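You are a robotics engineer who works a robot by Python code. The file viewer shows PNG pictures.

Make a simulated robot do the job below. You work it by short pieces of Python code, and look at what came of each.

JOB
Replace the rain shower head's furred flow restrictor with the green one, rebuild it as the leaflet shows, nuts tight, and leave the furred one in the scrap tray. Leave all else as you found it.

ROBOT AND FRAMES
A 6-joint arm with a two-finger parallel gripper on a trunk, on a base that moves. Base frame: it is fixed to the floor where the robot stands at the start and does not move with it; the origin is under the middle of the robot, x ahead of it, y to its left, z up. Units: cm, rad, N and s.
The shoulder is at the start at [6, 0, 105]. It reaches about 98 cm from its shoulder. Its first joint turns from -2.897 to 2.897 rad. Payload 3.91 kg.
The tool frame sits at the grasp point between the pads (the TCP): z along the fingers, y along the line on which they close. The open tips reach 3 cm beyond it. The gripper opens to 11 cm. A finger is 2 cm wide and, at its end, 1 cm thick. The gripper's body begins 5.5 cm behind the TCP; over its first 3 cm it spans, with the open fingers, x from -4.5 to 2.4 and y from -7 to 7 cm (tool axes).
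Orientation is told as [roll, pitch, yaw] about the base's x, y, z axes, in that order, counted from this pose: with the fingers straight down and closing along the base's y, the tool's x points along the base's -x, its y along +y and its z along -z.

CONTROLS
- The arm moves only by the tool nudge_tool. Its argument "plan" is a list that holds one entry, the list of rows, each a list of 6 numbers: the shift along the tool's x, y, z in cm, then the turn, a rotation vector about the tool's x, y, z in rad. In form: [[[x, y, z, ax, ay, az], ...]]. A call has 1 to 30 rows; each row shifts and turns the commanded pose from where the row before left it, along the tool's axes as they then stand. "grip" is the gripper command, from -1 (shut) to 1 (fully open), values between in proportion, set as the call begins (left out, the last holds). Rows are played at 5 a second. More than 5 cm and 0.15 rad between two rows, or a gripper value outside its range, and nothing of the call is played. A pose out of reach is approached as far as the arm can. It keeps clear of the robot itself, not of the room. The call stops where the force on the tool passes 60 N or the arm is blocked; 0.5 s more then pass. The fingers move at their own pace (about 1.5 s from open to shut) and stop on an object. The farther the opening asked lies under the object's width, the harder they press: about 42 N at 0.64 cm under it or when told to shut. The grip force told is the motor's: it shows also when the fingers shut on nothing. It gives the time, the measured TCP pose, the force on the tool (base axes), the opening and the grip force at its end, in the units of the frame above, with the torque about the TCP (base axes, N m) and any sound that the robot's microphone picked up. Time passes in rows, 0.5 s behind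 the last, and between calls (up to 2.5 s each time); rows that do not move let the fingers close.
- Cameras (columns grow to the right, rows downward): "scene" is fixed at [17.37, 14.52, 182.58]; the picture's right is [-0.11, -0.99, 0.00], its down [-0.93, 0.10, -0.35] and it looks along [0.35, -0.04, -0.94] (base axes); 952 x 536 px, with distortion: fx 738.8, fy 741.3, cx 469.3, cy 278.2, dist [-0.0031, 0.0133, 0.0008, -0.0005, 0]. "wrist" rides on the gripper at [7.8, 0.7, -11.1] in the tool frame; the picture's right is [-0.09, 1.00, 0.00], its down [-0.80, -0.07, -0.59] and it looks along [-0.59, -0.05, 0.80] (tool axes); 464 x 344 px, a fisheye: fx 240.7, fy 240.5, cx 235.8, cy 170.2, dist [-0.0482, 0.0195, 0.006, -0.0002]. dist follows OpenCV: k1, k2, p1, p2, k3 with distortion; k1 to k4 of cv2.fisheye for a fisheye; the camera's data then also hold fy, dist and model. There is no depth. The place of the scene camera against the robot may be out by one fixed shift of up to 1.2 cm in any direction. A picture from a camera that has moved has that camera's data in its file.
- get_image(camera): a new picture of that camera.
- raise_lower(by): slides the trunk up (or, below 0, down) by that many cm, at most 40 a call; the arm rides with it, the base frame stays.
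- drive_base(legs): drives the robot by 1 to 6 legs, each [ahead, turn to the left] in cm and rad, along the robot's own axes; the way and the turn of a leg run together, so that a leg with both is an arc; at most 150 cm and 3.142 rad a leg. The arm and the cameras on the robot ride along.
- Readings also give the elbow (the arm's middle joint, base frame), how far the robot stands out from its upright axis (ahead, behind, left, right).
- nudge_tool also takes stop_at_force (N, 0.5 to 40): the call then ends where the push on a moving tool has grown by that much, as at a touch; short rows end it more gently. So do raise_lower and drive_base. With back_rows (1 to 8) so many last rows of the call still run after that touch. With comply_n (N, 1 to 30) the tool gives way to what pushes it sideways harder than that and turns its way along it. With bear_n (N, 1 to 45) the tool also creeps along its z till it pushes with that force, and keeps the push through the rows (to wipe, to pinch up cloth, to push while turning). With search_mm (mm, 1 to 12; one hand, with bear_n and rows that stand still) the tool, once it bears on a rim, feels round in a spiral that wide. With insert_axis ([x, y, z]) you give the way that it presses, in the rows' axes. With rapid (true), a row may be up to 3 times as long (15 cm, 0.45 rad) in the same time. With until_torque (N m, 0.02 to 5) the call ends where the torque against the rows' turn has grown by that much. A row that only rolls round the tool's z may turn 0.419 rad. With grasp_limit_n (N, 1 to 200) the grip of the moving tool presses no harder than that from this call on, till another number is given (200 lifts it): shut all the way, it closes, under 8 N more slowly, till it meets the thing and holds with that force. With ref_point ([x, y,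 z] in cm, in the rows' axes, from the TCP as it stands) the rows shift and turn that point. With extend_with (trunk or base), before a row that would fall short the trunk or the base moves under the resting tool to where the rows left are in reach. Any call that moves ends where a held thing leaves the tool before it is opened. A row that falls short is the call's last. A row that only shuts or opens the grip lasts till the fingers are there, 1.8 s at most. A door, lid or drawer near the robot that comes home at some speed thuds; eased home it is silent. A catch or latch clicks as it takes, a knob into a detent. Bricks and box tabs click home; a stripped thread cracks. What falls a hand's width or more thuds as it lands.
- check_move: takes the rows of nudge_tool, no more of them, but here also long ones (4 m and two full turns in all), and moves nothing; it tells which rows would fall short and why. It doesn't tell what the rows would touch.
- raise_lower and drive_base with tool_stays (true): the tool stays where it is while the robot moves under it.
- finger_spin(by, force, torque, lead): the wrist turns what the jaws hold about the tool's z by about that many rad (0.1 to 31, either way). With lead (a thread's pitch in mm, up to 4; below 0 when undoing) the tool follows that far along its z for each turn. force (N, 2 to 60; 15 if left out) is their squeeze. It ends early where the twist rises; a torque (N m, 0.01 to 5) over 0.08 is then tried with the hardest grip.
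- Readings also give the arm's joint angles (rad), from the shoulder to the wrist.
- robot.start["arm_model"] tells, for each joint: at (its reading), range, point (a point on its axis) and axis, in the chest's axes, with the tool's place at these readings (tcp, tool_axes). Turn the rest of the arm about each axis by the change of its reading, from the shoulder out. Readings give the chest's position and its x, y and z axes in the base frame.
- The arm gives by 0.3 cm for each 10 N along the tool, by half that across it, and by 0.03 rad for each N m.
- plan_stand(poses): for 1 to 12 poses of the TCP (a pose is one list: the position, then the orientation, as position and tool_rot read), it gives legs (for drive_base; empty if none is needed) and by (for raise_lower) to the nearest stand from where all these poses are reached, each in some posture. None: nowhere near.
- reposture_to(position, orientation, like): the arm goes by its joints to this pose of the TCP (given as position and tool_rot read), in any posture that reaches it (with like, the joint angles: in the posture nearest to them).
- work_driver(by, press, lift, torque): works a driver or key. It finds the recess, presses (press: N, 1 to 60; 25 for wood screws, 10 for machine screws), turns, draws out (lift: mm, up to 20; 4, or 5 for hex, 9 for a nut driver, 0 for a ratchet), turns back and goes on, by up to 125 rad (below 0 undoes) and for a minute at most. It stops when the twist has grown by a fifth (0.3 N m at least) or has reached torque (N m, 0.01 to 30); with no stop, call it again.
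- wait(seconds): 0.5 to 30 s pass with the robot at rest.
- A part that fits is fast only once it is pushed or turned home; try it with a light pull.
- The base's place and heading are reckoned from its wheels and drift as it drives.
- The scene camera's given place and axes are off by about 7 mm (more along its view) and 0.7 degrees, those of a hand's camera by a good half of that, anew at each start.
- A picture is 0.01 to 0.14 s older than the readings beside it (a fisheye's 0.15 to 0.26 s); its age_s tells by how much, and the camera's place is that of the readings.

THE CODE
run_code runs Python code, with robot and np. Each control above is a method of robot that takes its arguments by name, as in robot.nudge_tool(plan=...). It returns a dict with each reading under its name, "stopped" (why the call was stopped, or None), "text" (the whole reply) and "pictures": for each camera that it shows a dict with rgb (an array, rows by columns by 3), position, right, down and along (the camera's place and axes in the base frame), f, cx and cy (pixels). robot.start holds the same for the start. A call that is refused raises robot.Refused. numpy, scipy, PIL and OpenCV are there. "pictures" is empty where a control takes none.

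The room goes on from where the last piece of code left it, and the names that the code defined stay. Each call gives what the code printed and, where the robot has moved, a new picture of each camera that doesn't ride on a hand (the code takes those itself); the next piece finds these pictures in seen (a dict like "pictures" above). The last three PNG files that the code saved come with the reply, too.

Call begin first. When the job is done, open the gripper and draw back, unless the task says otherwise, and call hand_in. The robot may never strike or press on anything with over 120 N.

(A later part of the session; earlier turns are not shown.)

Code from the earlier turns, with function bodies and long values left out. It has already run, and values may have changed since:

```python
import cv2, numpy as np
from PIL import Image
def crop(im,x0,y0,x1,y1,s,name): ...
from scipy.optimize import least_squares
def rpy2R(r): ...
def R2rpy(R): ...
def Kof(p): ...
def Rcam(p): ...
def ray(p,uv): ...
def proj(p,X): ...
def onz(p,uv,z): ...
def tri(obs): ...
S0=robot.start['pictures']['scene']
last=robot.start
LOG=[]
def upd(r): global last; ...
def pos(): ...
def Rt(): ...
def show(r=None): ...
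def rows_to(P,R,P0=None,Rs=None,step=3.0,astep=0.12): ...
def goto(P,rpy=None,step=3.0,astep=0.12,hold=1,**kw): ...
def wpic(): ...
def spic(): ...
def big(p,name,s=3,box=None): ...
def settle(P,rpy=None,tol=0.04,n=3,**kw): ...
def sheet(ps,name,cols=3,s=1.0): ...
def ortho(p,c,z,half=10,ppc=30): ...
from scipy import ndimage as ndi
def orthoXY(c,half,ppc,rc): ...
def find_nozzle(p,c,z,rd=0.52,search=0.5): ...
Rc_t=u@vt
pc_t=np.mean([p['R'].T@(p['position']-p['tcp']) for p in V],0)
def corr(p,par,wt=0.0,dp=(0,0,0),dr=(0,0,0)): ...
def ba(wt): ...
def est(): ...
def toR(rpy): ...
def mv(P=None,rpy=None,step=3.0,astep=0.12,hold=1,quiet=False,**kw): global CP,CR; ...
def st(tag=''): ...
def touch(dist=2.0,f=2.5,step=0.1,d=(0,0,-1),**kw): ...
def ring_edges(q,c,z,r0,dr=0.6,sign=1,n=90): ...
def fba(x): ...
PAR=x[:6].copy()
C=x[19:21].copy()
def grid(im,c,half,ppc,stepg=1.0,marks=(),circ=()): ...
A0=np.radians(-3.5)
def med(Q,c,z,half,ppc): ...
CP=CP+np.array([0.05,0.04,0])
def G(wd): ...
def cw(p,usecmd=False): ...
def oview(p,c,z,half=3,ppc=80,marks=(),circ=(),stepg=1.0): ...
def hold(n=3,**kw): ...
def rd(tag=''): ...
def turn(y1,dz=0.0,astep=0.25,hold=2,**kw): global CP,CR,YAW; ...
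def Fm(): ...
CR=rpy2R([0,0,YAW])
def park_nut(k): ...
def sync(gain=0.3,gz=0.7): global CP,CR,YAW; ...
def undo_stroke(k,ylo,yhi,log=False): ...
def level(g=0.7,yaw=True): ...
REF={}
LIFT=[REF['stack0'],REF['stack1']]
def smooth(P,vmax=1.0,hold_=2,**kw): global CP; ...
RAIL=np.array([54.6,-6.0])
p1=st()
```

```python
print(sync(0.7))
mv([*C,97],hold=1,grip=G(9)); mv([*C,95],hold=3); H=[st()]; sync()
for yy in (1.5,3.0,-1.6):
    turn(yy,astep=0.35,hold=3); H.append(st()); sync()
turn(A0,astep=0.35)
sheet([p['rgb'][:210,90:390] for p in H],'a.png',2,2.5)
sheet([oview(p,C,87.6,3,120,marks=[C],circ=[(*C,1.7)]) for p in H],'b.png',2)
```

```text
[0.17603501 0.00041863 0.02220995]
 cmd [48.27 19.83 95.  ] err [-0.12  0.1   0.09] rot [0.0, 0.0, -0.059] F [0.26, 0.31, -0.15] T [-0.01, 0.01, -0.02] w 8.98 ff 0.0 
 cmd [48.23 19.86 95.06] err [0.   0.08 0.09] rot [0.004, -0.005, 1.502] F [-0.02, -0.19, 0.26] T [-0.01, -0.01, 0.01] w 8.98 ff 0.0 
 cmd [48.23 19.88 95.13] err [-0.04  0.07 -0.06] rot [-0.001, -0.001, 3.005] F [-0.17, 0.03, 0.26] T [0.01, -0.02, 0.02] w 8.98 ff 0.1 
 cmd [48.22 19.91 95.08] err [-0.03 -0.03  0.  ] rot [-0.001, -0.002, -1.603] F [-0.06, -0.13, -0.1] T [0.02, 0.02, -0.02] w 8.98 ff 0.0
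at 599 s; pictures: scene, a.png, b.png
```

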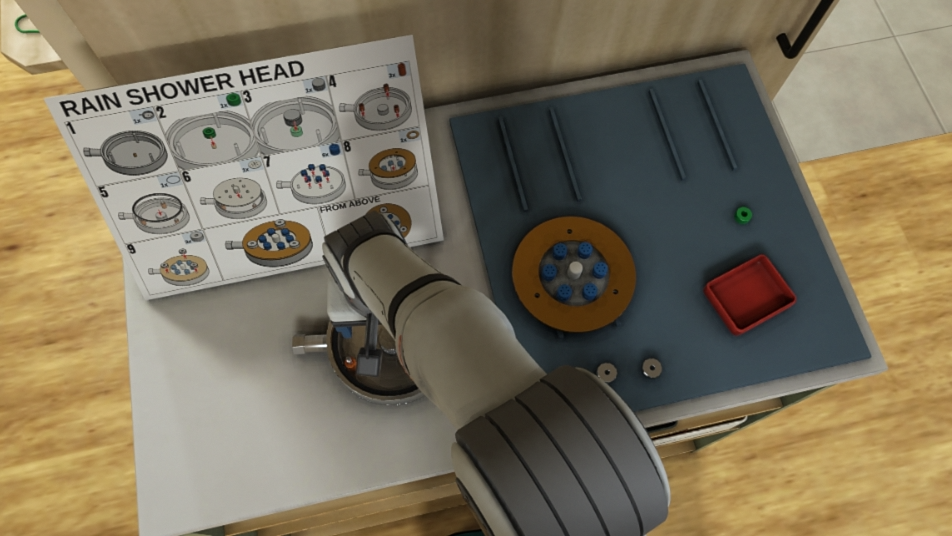

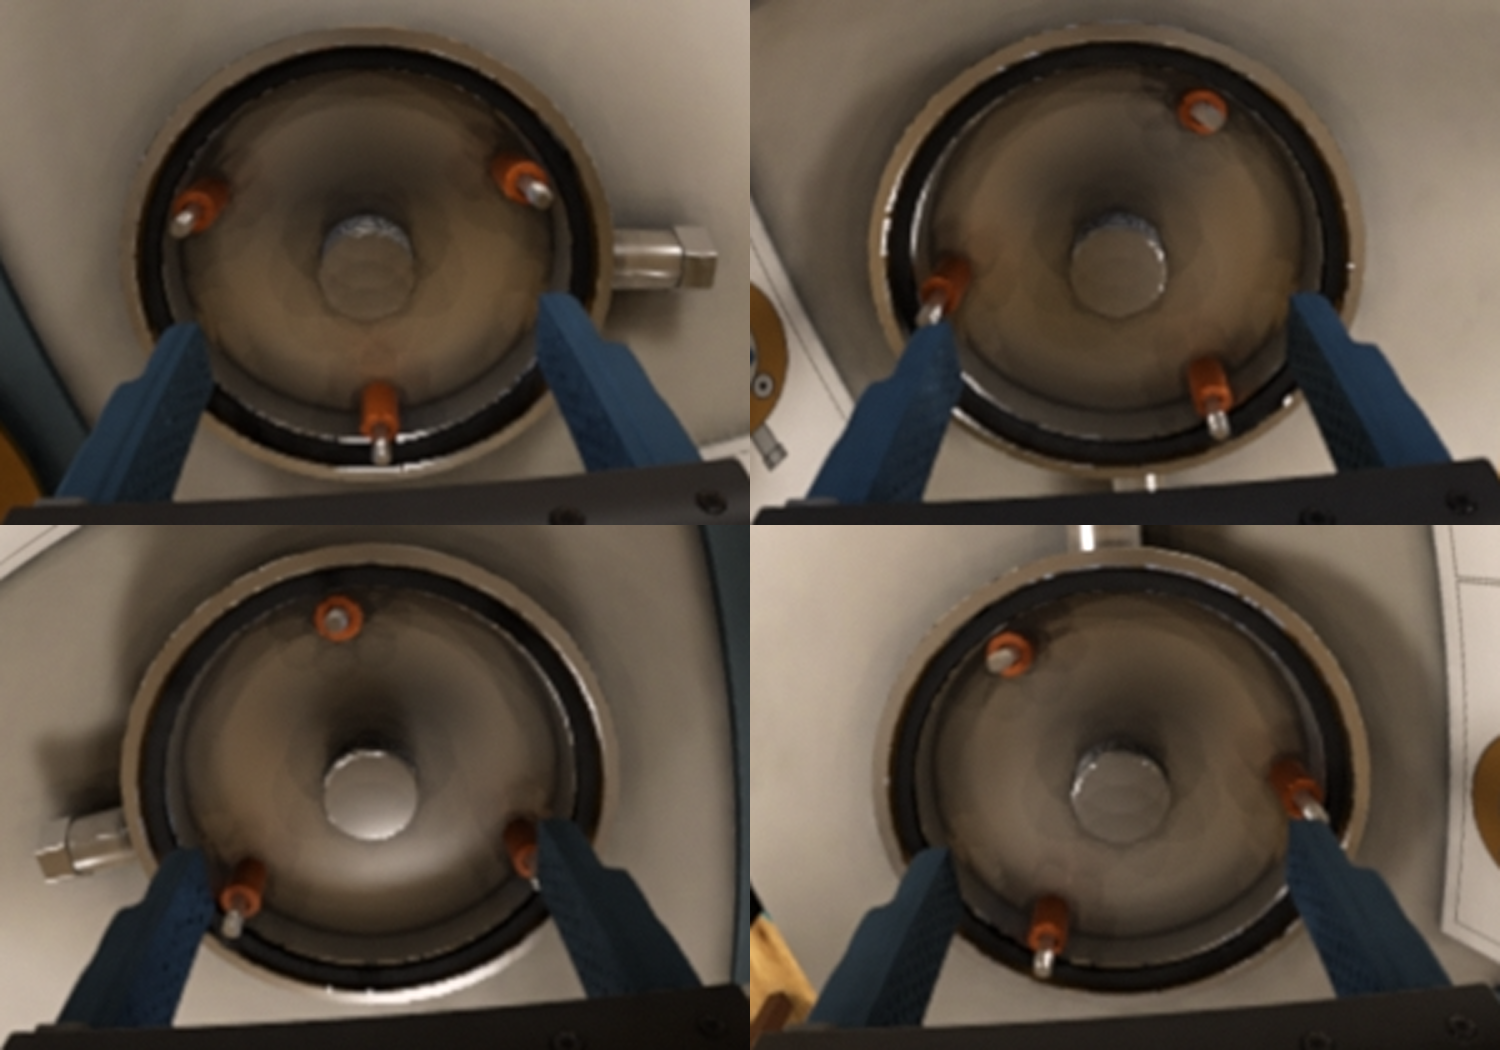

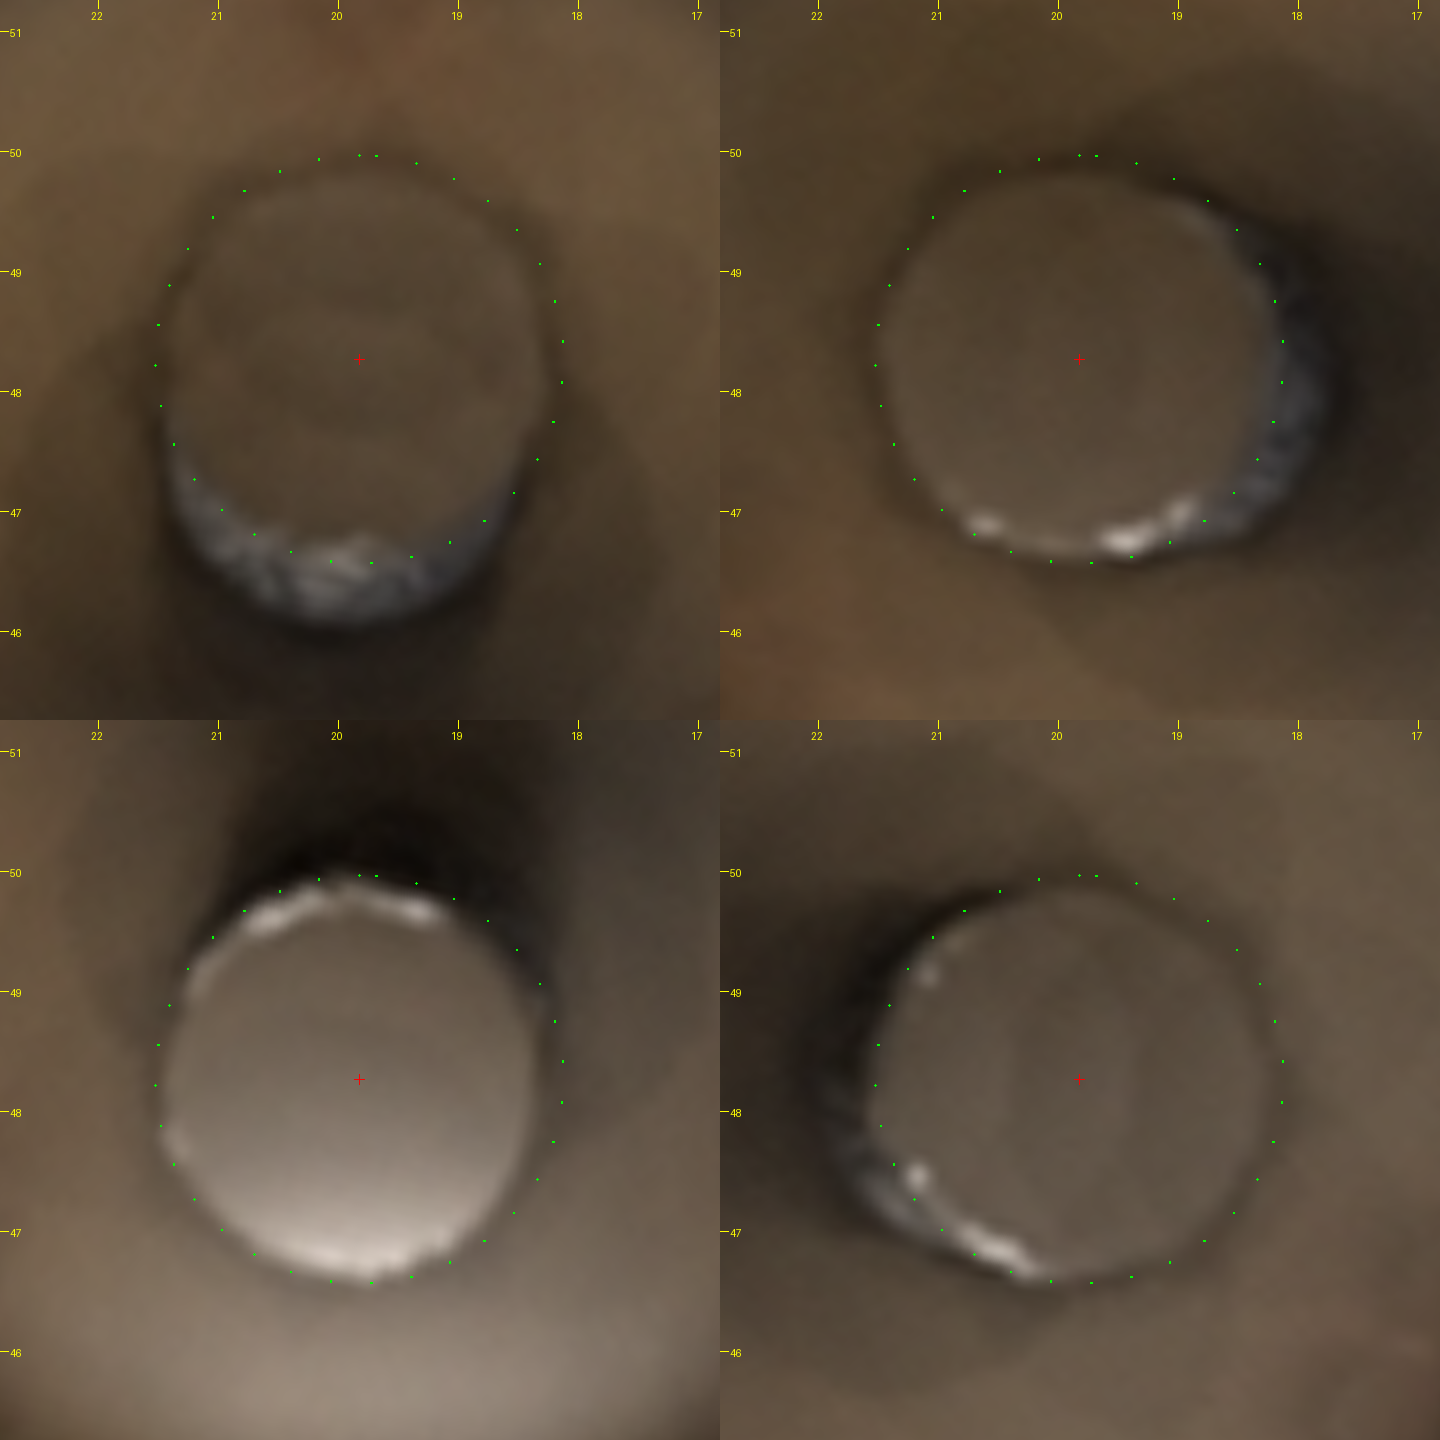

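```python
mv([*C,93],hold=2,grip=G(4.4)); sync(); mv([*C,91.2],hold=2); sync(0.2); mv([*C,90],step=0.3,hold=1,stop_at_force=3)
e=touch(2.0); ZFLOOR=e[2]
mv([*C,ZFLOOR+0.35],hold=2); p0=st()
hold(8,grip=-1,grasp_limit_n=15); REF['cap0']=st(); CAPZ=CP[2]
for dz in (0.3,0.5,1.0):
    r=mv(CP+[0,0,dz],step=0.15,hold=3,stop_at_force=5); p1=st()
    if r['stopped']: break
sheet([p['rgb'][:210,90:390] for p in (p0,REF['cap0'],p1)],'a.png',3,1.7)
```

```text
touch True [48.34 19.85 88.64] F [0.1, 1.0, 1.8] T [0.01, 0.0, 0.02] w 4.44
 cmd [48.27 19.83 88.99] err [-0.03  0.05 -0.07] rot [0.003, 0.005, -0.055] F [-0.12, -0.21, 0.12] T [0.02, 0.01, 0.03] w 4.44 ff 0.0 
 cmd [48.27 19.83 88.99] err [0.02 0.11 0.  ] rot [0.003, 0.005, -0.055] F [-0.06, -0.02, 0.38] T [0.0, 0.02, 0.0] w 3.13 ff 11.9 
 cmd [48.27 19.83 89.29] err [ 0.05  0.02 -0.02] rot [0.003, 0.005, -0.055] F [-0.03, -0.1, -0.39] T [-0.01, -0.02, -0.01] w 3.13 ff 12.5 
 cmd [48.27 19.83 89.79] err [ 0.11  0.   -0.  ] rot [0.003, 0.005, -0.055] F [-0.03, -0.24, -0.26] T [0.0, 0.04, -0.01] w 3.13 ff 12.0 
 cmd [48.27 19.83 90.79] err [ 0.05  0.04 -0.11] rot [0.003, 0.005, -0.055] F [-0.09, -0.05, 0.03] T [-0.03, 0.0, 0.0] w 3.13 ff 12.3
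at 614 s; pictures: scene, a.png
```

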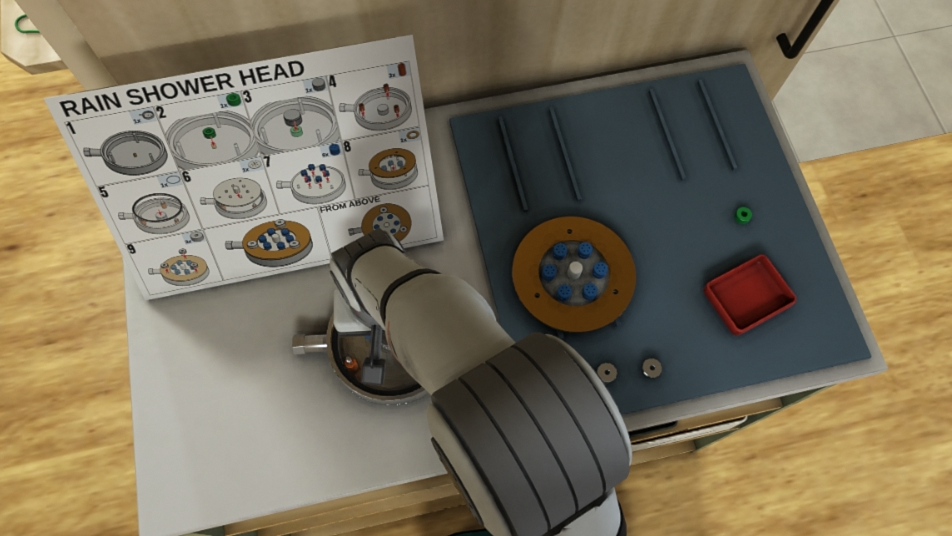

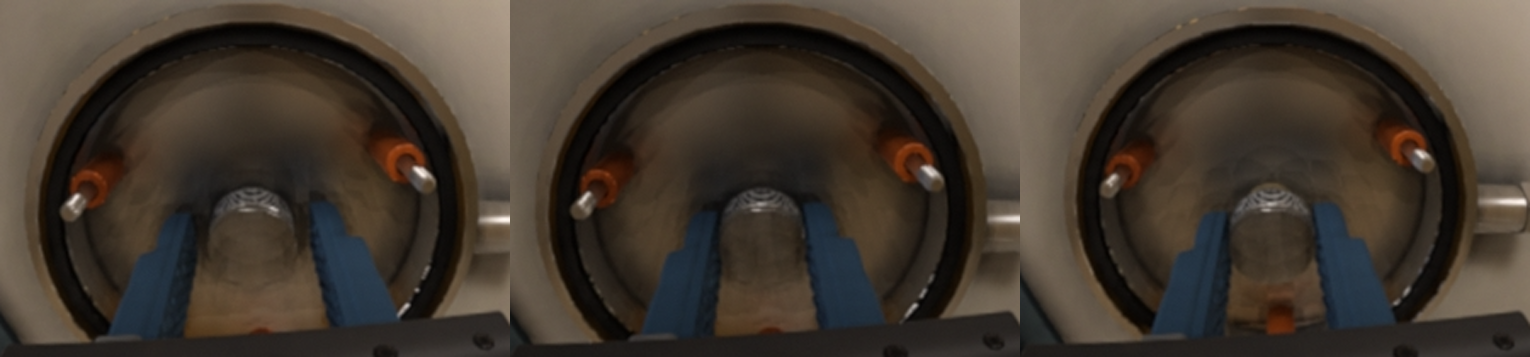

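```python
mv([*C,93],step=1,hold=2); p1=st(); level(0.6)
mv([*C,97],hold=2); p2=st()
CAPP=np.array([46.0,-19.0])
mv([*CAPP,97],hold=1); mv([*CAPP,90.3],hold=2); st(); sync(0.3)
e=touch(2.0,f=2)
hold(4,grip=G(4.4)); REF['cap_park']=st(); CAP_CP=CP.copy()
mv(CP+[0,0,3],step=0.7,hold=0); mv([*CAPP,96],hold=2); p3=st()
sheet([p['rgb'][:210,90:390] for p in (p1,p2,p3)],'a.png',3,1.7)
```

```text
cmd [48.27 19.83 93.  ] err [-0.02 -0.09 -0.15] rot [0.003, 0.005, -0.055] F [-0.31, 0.22, 0.04] T [0.01, 0.0, -0.02] w 3.13 ff 12.3 
 cmd [48.27 19.83 97.  ] err [ 0.02 -0.08 -0.05] rot [0.0, -0.005, -0.065] F [-0.33, -0.31, 0.28] T [0.0, -0.03, -0.03] w 3.13 ff 12.0 
 cmd [ 46.  -19.   90.3] err [-0.03  0.04 -0.19] rot [0.0, -0.005, -0.065] F [0.52, -0.24, -0.83] T [0.0, 0.02, 0.02] w 3.13 ff 11.9 
touch True [ 46.02 -19.02  89.18] F [0.3, -0.6, -0.5] T [-0.02, 0.01, -0.02] w 3.13
 cmd [ 45.99 -18.99  89.18] err [ 0.04 -0.03 -0.02] rot [0.0, -0.003, -0.065] F [-0.22, -0.03, 0.04] T [0.03, -0.03, -0.01] w 4.44 ff 0.0 
 cmd [ 46. -19.  96.] err [ 0.04 -0.03 -0.08] rot [0.0, -0.003, -0.065] F [-0.55, 0.38, 0.19] T [-0.04, 0.04, -0.02] w 4.44 ff 0.0
at 628 s; pictures: scene, a.png
```

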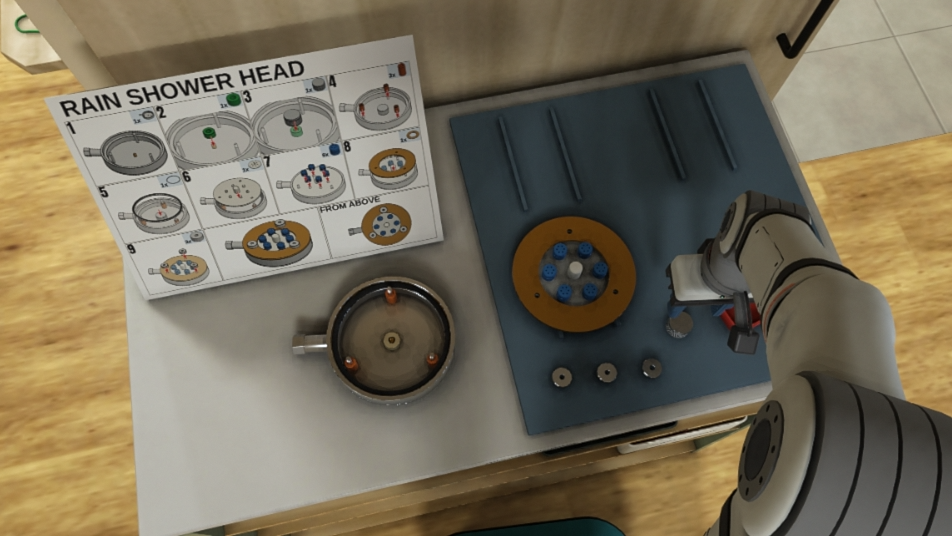

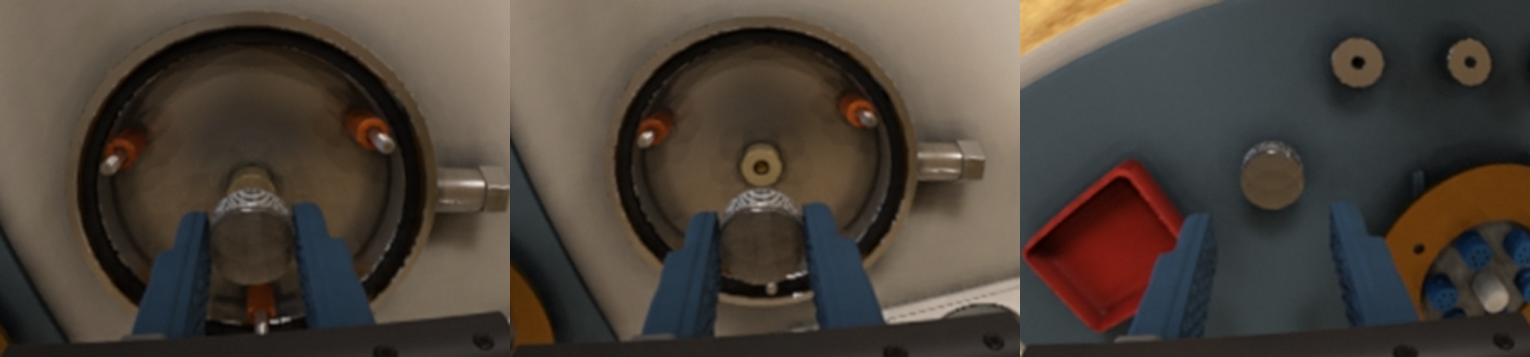

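```python
mv([50,-29,97],hold=3,grip=G(9)); pt=st(); sync()
mv([61.5,-31.5,94],hold=3); pg=st(); sync()
turn(1.5,hold=3); pg2=st(); sync(); turn(A0,hold=0)
mv([55,-20,98],hold=0); mv([*C,98],hold=1,grip=G(3.6)); mv([*C,92],hold=3); pf=st(); sync()
Image.fromarray(oview(pt,[49,-29.5],88,8,50)).save('a.png')
sheet([oview(pg,[61.5,-31.5],87,2.5,100,stepg=.5),oview(pg2,[61.5,-31.5],87,2.5,100,stepg=.5),oview(pf,C,86.85,2.5,100,marks=[C],stepg=.5,circ=[(*C,1.1)])],'b.png',3)
```

```text
cmd [ 50. -29.  97.] err [ 0.02  0.12 -0.19] rot [0.006, -0.002, -0.063] F [0.07, -0.62, -0.33] T [0.01, 0.01, 0.02] w 9.02 ff 0.1 
 cmd [ 61.5 -31.5  94. ] err [0.14 0.05 0.22] rot [0.006, -0.002, -0.063] F [0.23, -0.05, -0.17] T [0.0, 0.01, 0.01] w 9.02 ff 0.1 
 cmd [ 61.54 -31.49  94.15] err [-0.   -0.17 -0.08] rot [0.002, 0.003, 1.499] F [-0.04, -0.05, -0.1] T [-0.02, -0.04, 0.0] w 9.02 ff 0.0 
 cmd [48.27 19.83 92.  ] err [-0.03 -0.06  0.05] rot [0.002, -0.004, -0.064] F [0.08, -0.04, -0.35] T [-0.01, 0.02, -0.01] w 3.6 ff 0.1
at 641 s; pictures: scene, a.png, b.png
```

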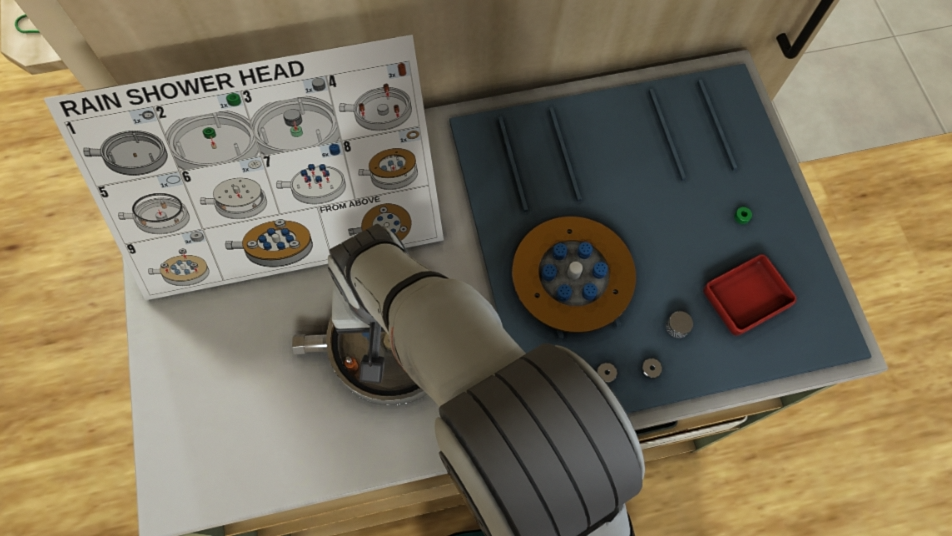

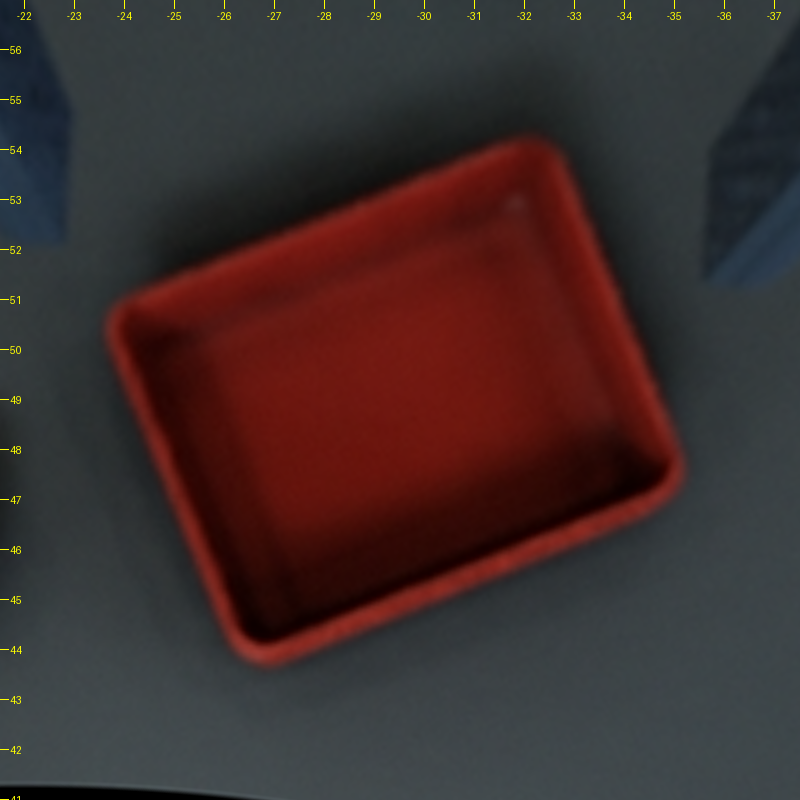

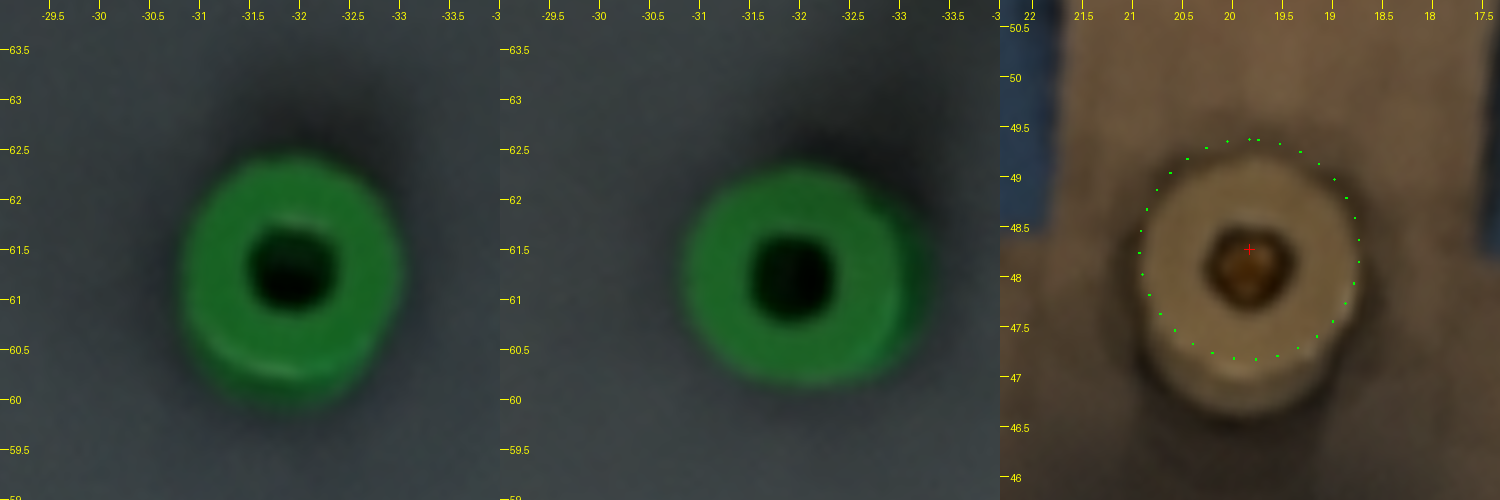

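```python
mv([*C,90],hold=2); sync(0.2,0.5)
mv([*C,88.9],step=0.2,hold=2,stop_at_force=3); p0=st()
hold(8,grip=-1,grasp_limit_n=15); REF['fur0']=st()
for dz in (0.3,0.5,1.0):
    r=mv(CP+[0,0,dz],step=0.15,hold=3,stop_at_force=6); p1=st()
    if r['stopped']: break
if not r['stopped']:
    mv([*C,96],hold=2); p2=st()
    sheet([p['rgb'][:210,90:390] for p in (REF['fur0'],p1,p2)],'a.png',3,1.7)
```

```text
cmd [48.27 19.83 88.9 ] err [0.07 0.06 0.09] rot [0.002, -0.004, -0.064] F [0.25, -0.29, 0.0] T [0.01, -0.04, -0.01] w 3.6 ff 0.1 
 cmd [48.27 19.83 88.9 ] err [0.12 0.04 0.08] rot [0.0, -0.002, -0.064] F [-0.18, -0.06, 0.35] T [0.02, 0.0, 0.03] w 2.13 ff 12.7 
 cmd [48.27 19.83 89.2 ] err [ 0.08 -0.11  0.01] rot [0.0, -0.002, -0.064] F [0.1, -0.36, 0.01] T [-0.02, -0.01, -0.01] w 2.13 ff 11.9 
 cmd [48.27 19.83 89.7 ] err [ 0.11 -0.01 -0.05] rot [0.0, -0.002, -0.064] F [-0.11, -0.06, -0.08] T [-0.01, -0.01, 0.0] w 2.13 ff 12.4 
 cmd [48.27 19.83 90.7 ] err [ 0.08 -0.07 -0.17] rot [0.0, -0.002, -0.064] F [-0.08, 0.25, 0.04] T [-0.01, -0.04, 0.01] w 2.13 ff 12.6 
 cmd [48.27 19.83 96.  ] err [ 0.13 -0.01 -0.03] rot [0.0, -0.002, -0.064] F [-0.44, -0.01, 0.27] T [0.03, 0.03, 0.0] w 2.13 ff 12.4
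at 652 s; pictures: scene, a.png
```

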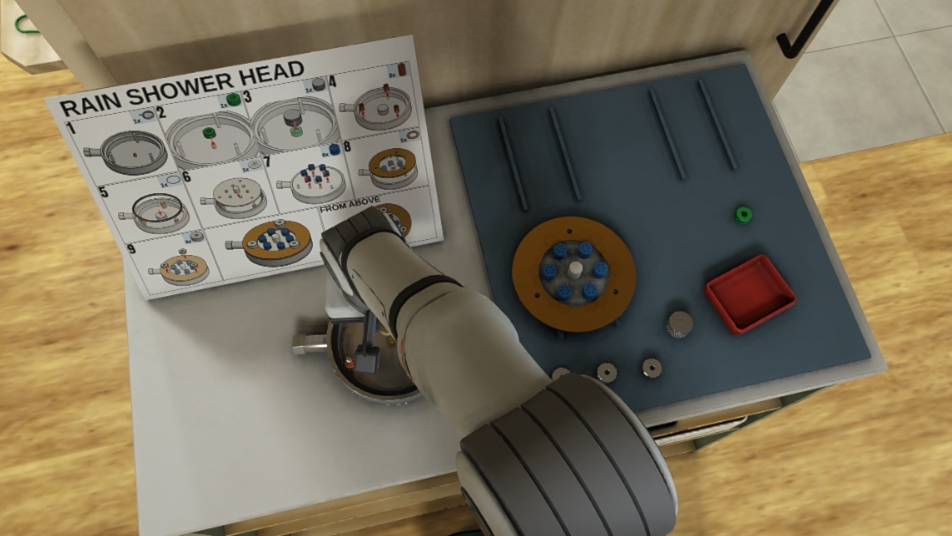

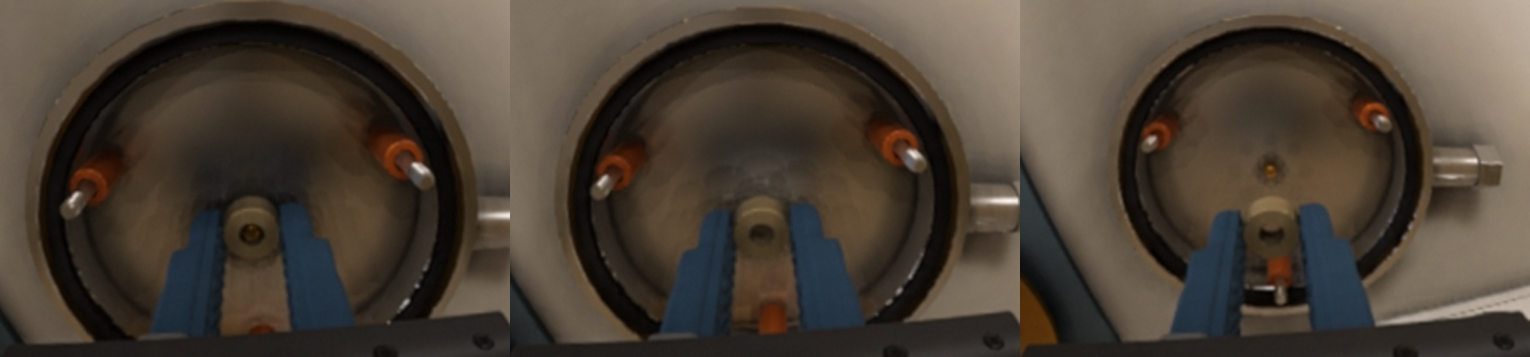

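```python
CP[0]+=0.09
REF['fur_held']=p2
mv([*C,97.5],hold=0)
TR=np.array([49.0,-29.4])
mv([*TR,97.5],hold=0); turn(0.39,hold=1); mv([*TR,93],hold=2); p0=st(); sync()
mv([*TR,90.2],step=0.4,hold=1,stop_at_force=3)
e=touch(2.0,f=2)
hold(4,grip=G(3.2)); p1=st()
mv(CP+[0,0,4],step=0.7,hold=0); mv([*TR,97],hold=2); p2=st(); sync()
GR=np.array([61.3,-31.93])
mv([*GR,97],hold=0,grip=G(3.6)); turn(A0,hold=0); mv([*GR,92],hold=3); p3=st(); sync()
sheet([p['rgb'][:210,90:390] for p in (p0,p1,p2)],'a.png',3,1.7)
Image.fromarray(oview(p3,GR,87,2.5,100,marks=[GR],stepg=.5,circ=[(*GR,1.1),(*GR,.45)])).save('b.png')
```

```text
cmd [ 49.  -29.4  93. ] err [-0.06 -0.01 -0.14] rot [0.003, -0.003, 0.386] F [0.09, 0.03, -0.59] T [0.01, -0.01, -0.01] w 2.13 ff 11.9 
touch True [ 48.93 -29.48  89.67] F [-0.1, -0.1, 0.3] T [-0.05, 0.03, -0.01] w 2.13
 cmd [ 49.   -29.4   89.67] err [-0.13 -0.15 -0.02] rot [0.001, -0.003, 0.386] F [0.02, 0.12, 0.08] T [-0.01, -0.01, 0.01] w 3.24 ff 0.2 
 cmd [ 49.  -29.4  97. ] err [-0.23 -0.06 -0.05] rot [0.003, -0.003, 0.386] F [0.17, 0.49, -0.02] T [-0.01, -0.04, -0.04] w 3.24 ff 0.0 
 cmd [ 61.3  -31.93  92.  ] err [-0.04  0.07  0.12] rot [0.005, -0.002, -0.063] F [0.17, 0.04, -0.39] T [0.02, 0.05, 0.0] w 3.6 ff 0.1
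at 670 s; pictures: scene, a.png, b.png
```

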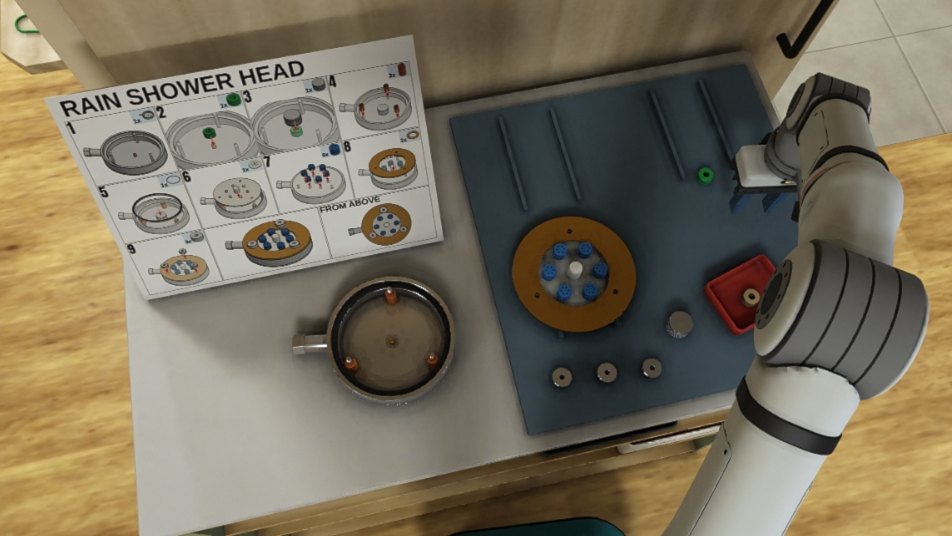

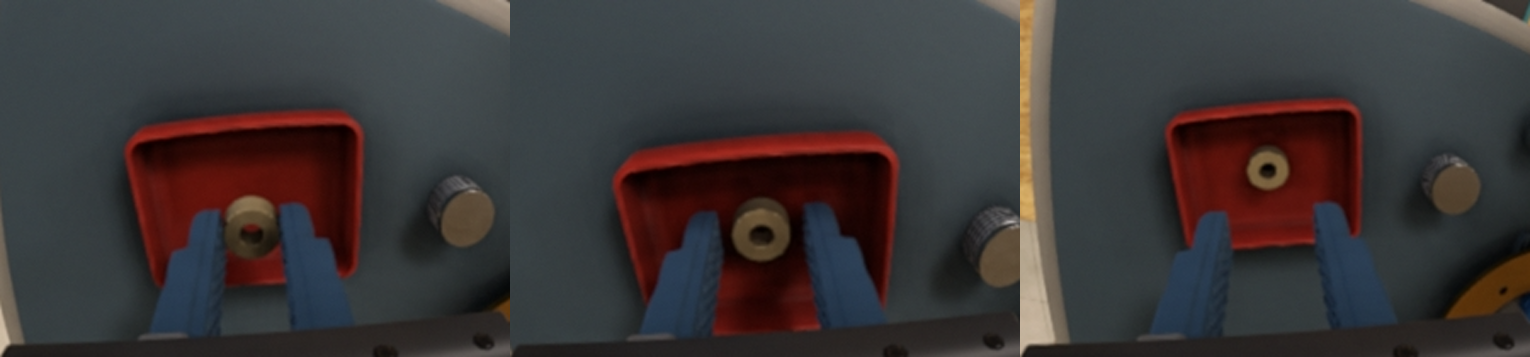

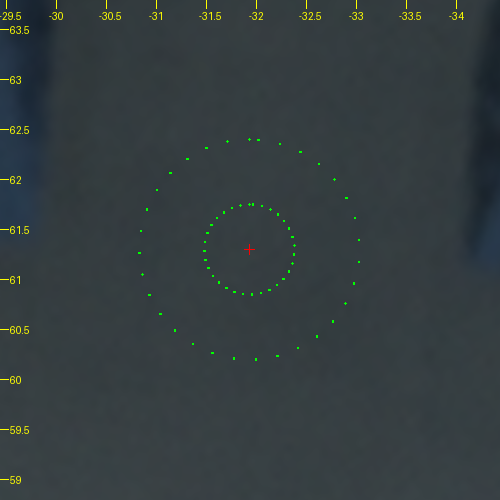

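```python
S1=spic()
big(p3,'a.png')
d0=onz(S0,(744,213),87)[0]; d1=onz(S1,(705,175),87)[0]; GR2=GR+(d1-d0)[:2]; print(GR2)
print([ (l['clock'],l['wrist_force']) for l in LOG[-10:]])
print(last['text'])
mv([*GR,96],hold=0); mv([*GR2,96],hold=3,grip=G(6)); p4=st(); sync()
big(p4,'b.png')
Image.fromarray(oview(p4,GR2,87,4,80,marks=[GR2],stepg=1)).save('c.png')
```

```text
[ 67.91434833 -27.74189374]
[(657.7, [-0.1, -1.1, -0.3]), (658.6, [0.4, -0.4, -0.6]), (660.4, [0.1, 0.3, -0.6]), (662.5, [-0.1, -0.1, 0.3]), (663.7, [0.2, 0.1, 0.3]), (665.4, [-0.8, 0.8, 0.3]), (666.3, [-0.4, 0.4, -0.6]), (667.7, [-1.2, 0.3, -0.6]), (668.6, [-0.1, -0.4, -0.1]), (669.6, [0.1, -0.4, 0.0])]
clock: 669.6
position: [61.26, -31.88, 92.1]
tool_rot: [0.005, -0.002, -0.063]
wrist_force: [0.1, -0.4, 0.0]
mean force: [0.17, 0.04, -0.39]
torque: [0.02, 0.05, 0.0]
width: 3.6
finger_force: 0.1
joint angles: [0.525, 0.791, 0.0, 1.382, 0.003, 0.969, -0.464]
elbow: [33.01, -15.48, 130.64]
joints allow a turn about the tool's z of: [3.491, -2.443]
trunk travel left (down, up): [-47.5, 13.5]
robot x, y, heading: [0.15, 0.17, -0.002]
stands out: [66.9, 26.0, 26.3, 37.6]
chest position: [-0.07, -0.04, 105.03]
chest axes: [[1.0, 0.0, -0.0003], [0.0, 1.0, 0.0001], [0.0003, -0.0001, 1.0]]
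 cmd [ 67.91 -27.74  96.  ] err [-0.07  0.02 -0.11] rot [0.003, 0.0, -0.063] F [0.08, 0.4, 0.11] T [0.0, -0.01, -0.02] w 6.02 ff 0.1
at 672 s; pictures: scene, a.png, b.png, c.png
```

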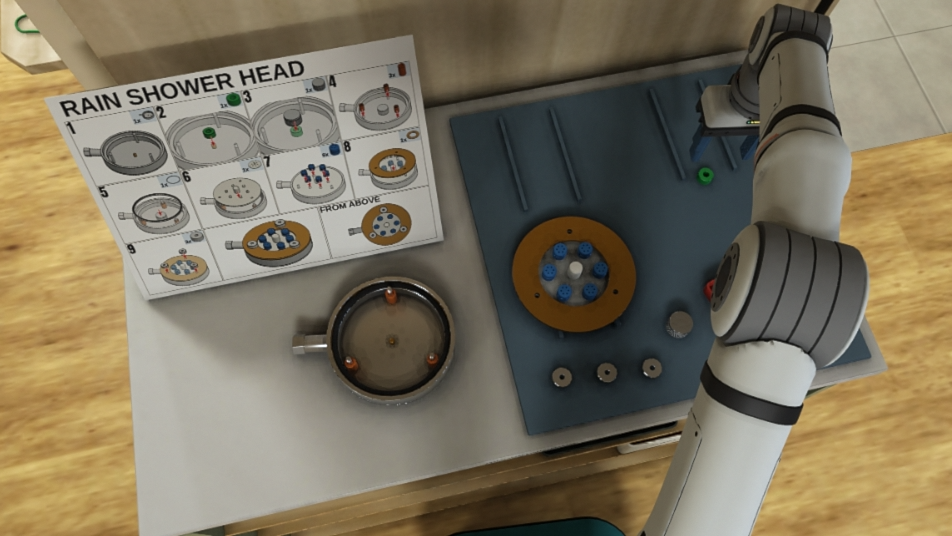

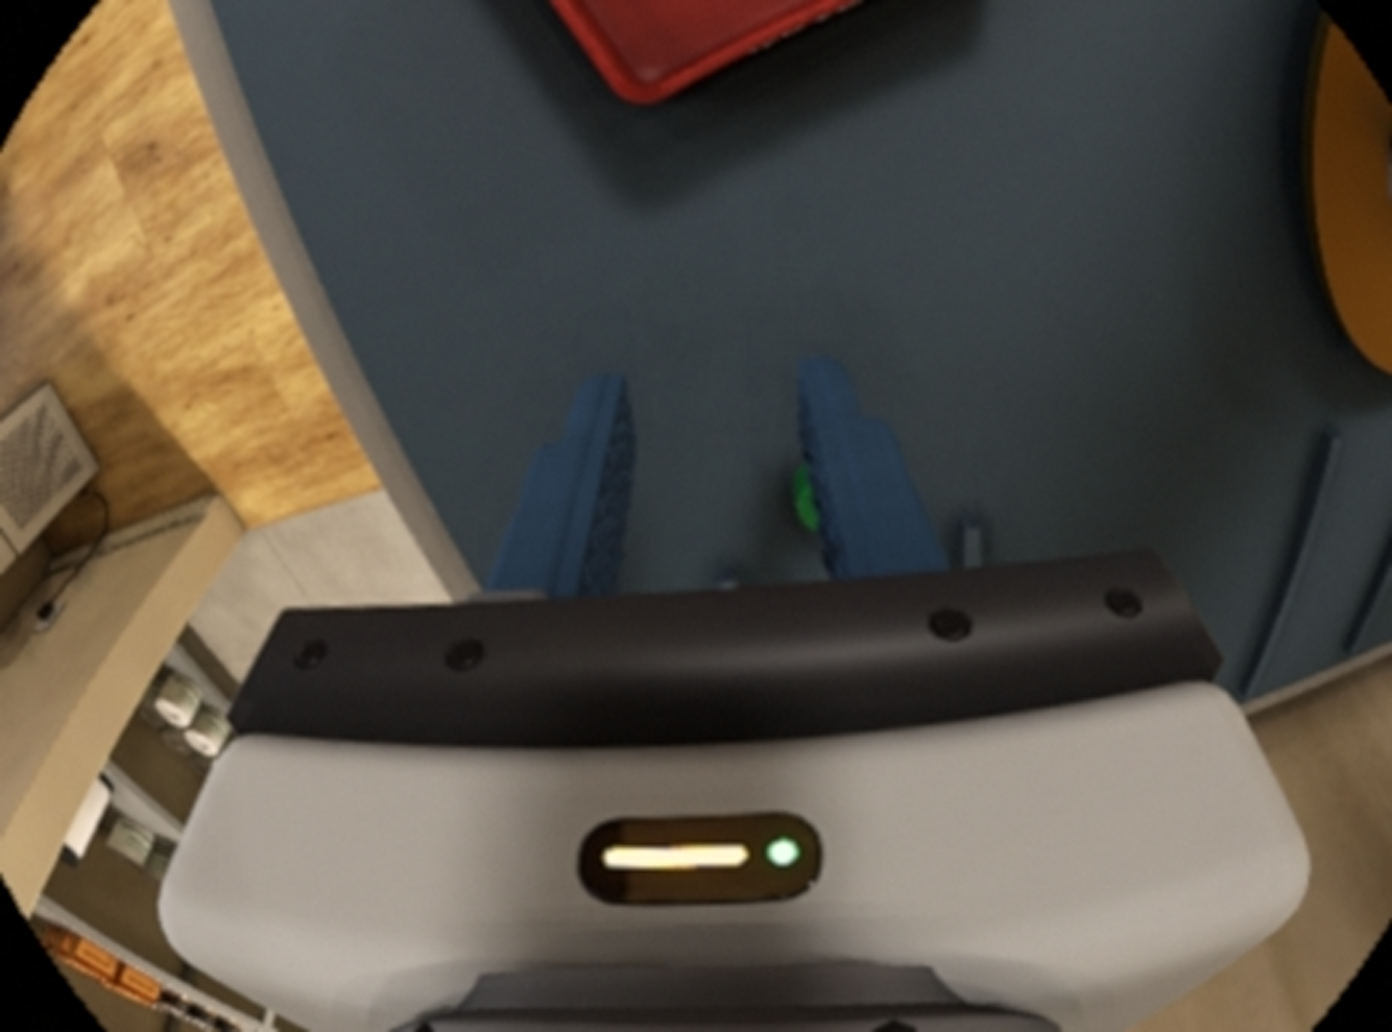

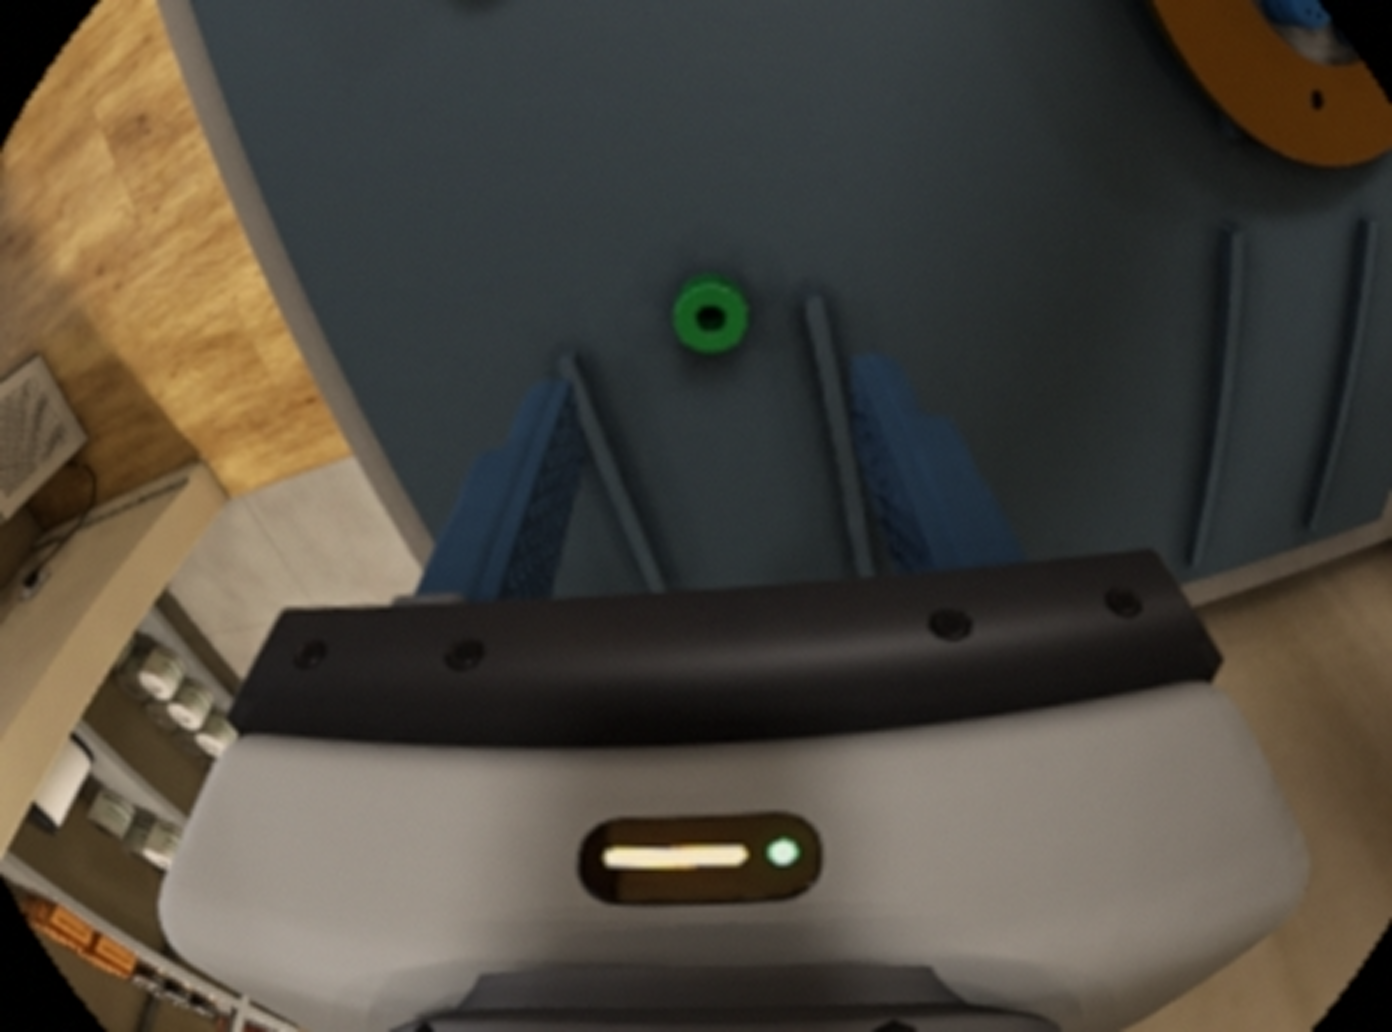

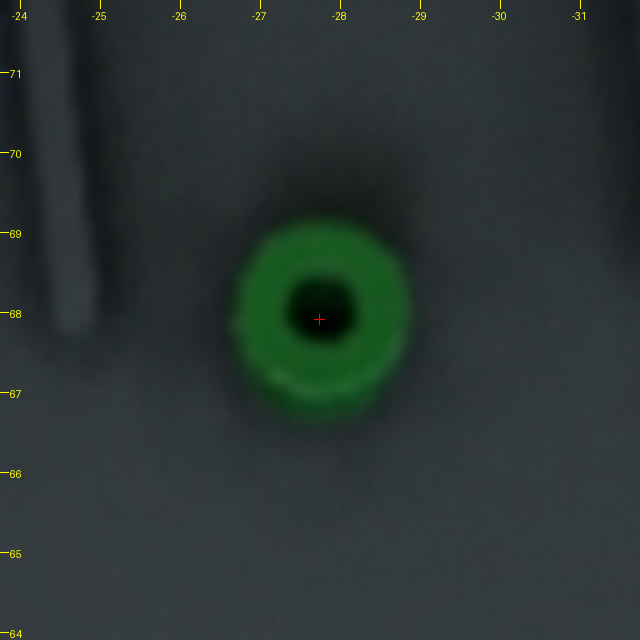

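```python
def fit_circle(p,c,z,r,chan,sign,rs=0.35,arc=None,it=3):
    """edge fit of a circle on plane z; chan(img)->scalar; sign=+1 if scalar grows outward"""
    q=cw(p) if 'tcp' in p else p
    im=chan(q['rgb'].astype(np.float32)); c=np.array(c,float)
    for k in range(it):
        pts=[];w=[]
        rr=np.arange(-rs,rs,0.01)+r
        for a in (np.linspace(0,2*np.pi,48,endpoint=False) if arc is None else arc):
            u=np.array([np.cos(a),np.sin(a)])
            uv=proj(q,np.c_[c+rr[:,None]*u,np.full(len(rr),z)])
            s=ndi.map_coordinates(im,[uv[:,1],uv[:,0]],order=3,mode='nearest')
            g=sign*ndi.gaussian_filter1d(s,4,order=1); i=g.argmax()
            if 2<i<len(rr)-3: pts.append(c+rr[i]*u)
        pts=np.array(pts)
        s=least_squares(lambda x:np.linalg.norm(pts-x[:2],axis=1)-x[2],[*c,r],loss='cauchy',f_scale=0.03)
        c=s.x[:2]; rf=s.x[2]
    return c,rf,np.median(np.abs(s.fun))
def tool_off(p,xy,z):
    """offset of a point from the tool axis, base axes, free of the position noise"""
    q=cw(p); Rtool=Rcam(p)@Rc_t.T; tcp=q['position']-Rtool@(pc_t+PAR[:3])
    a=Rtool[:,2]; t=(z-tcp[2])/a[2]; return np.array(xy)-(tcp+a*t)[:2], tcp
green=lambda im: im[...,1]-0.5*(im[...,0]+im[...,2])
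GR2=np.array([68.03,-27.77])
turn(0.7,hold=0); mv([*GR2,92],hold=2,grip=G(3.2)); sync()
for z in (90.8,89.1):
    r=mv([*GR2,z],step=0.3,hold=3,stop_at_force=3); p=st()
    c,rf,res=fit_circle(p,GR2,87.0,0.45,green,1,rs=0.25); off,tcp=tool_off(p,c,87.0); print(c,rf,res,off)
    if z>90: GR2=GR2+off
Image.fromarray(oview(p,GR2,87,2.5,120,marks=[c],stepg=.5,circ=[(*c,1.1),(*c,.45)])).save('a.png')
sheet([q['rgb'][90:190,180:300] for q in (REF['fur0'],p)],'b.png',2,6)
```

```text
cmd [ 68.03 -27.77  90.8 ] err [-0.09 -0.1   0.12] rot [0.002, -0.003, 0.699] F [-0.09, 0.18, -0.04] T [0.01, 0.04, 0.03] w 3.37 ff 0.1 
[ 68.04176111 -27.92010771] 0.40333418183835446 0.013224810779581375 [ 0.11869252 -0.06727803]
 cmd [ 68.15 -27.84  89.1 ] err [ 0.16 -0.02  0.06] rot [0.003, -0.004, 0.696] F [-0.14, 0.25, -0.34] T [0.01, 0.01, 0.03] w 3.18 ff 0.0 
[ 68.1226292  -27.87027808] 0.41154603533139367 0.011570333404881727 [-0.15109335 -0.04764897]
at 678 s; pictures: scene, a.png, b.png
```

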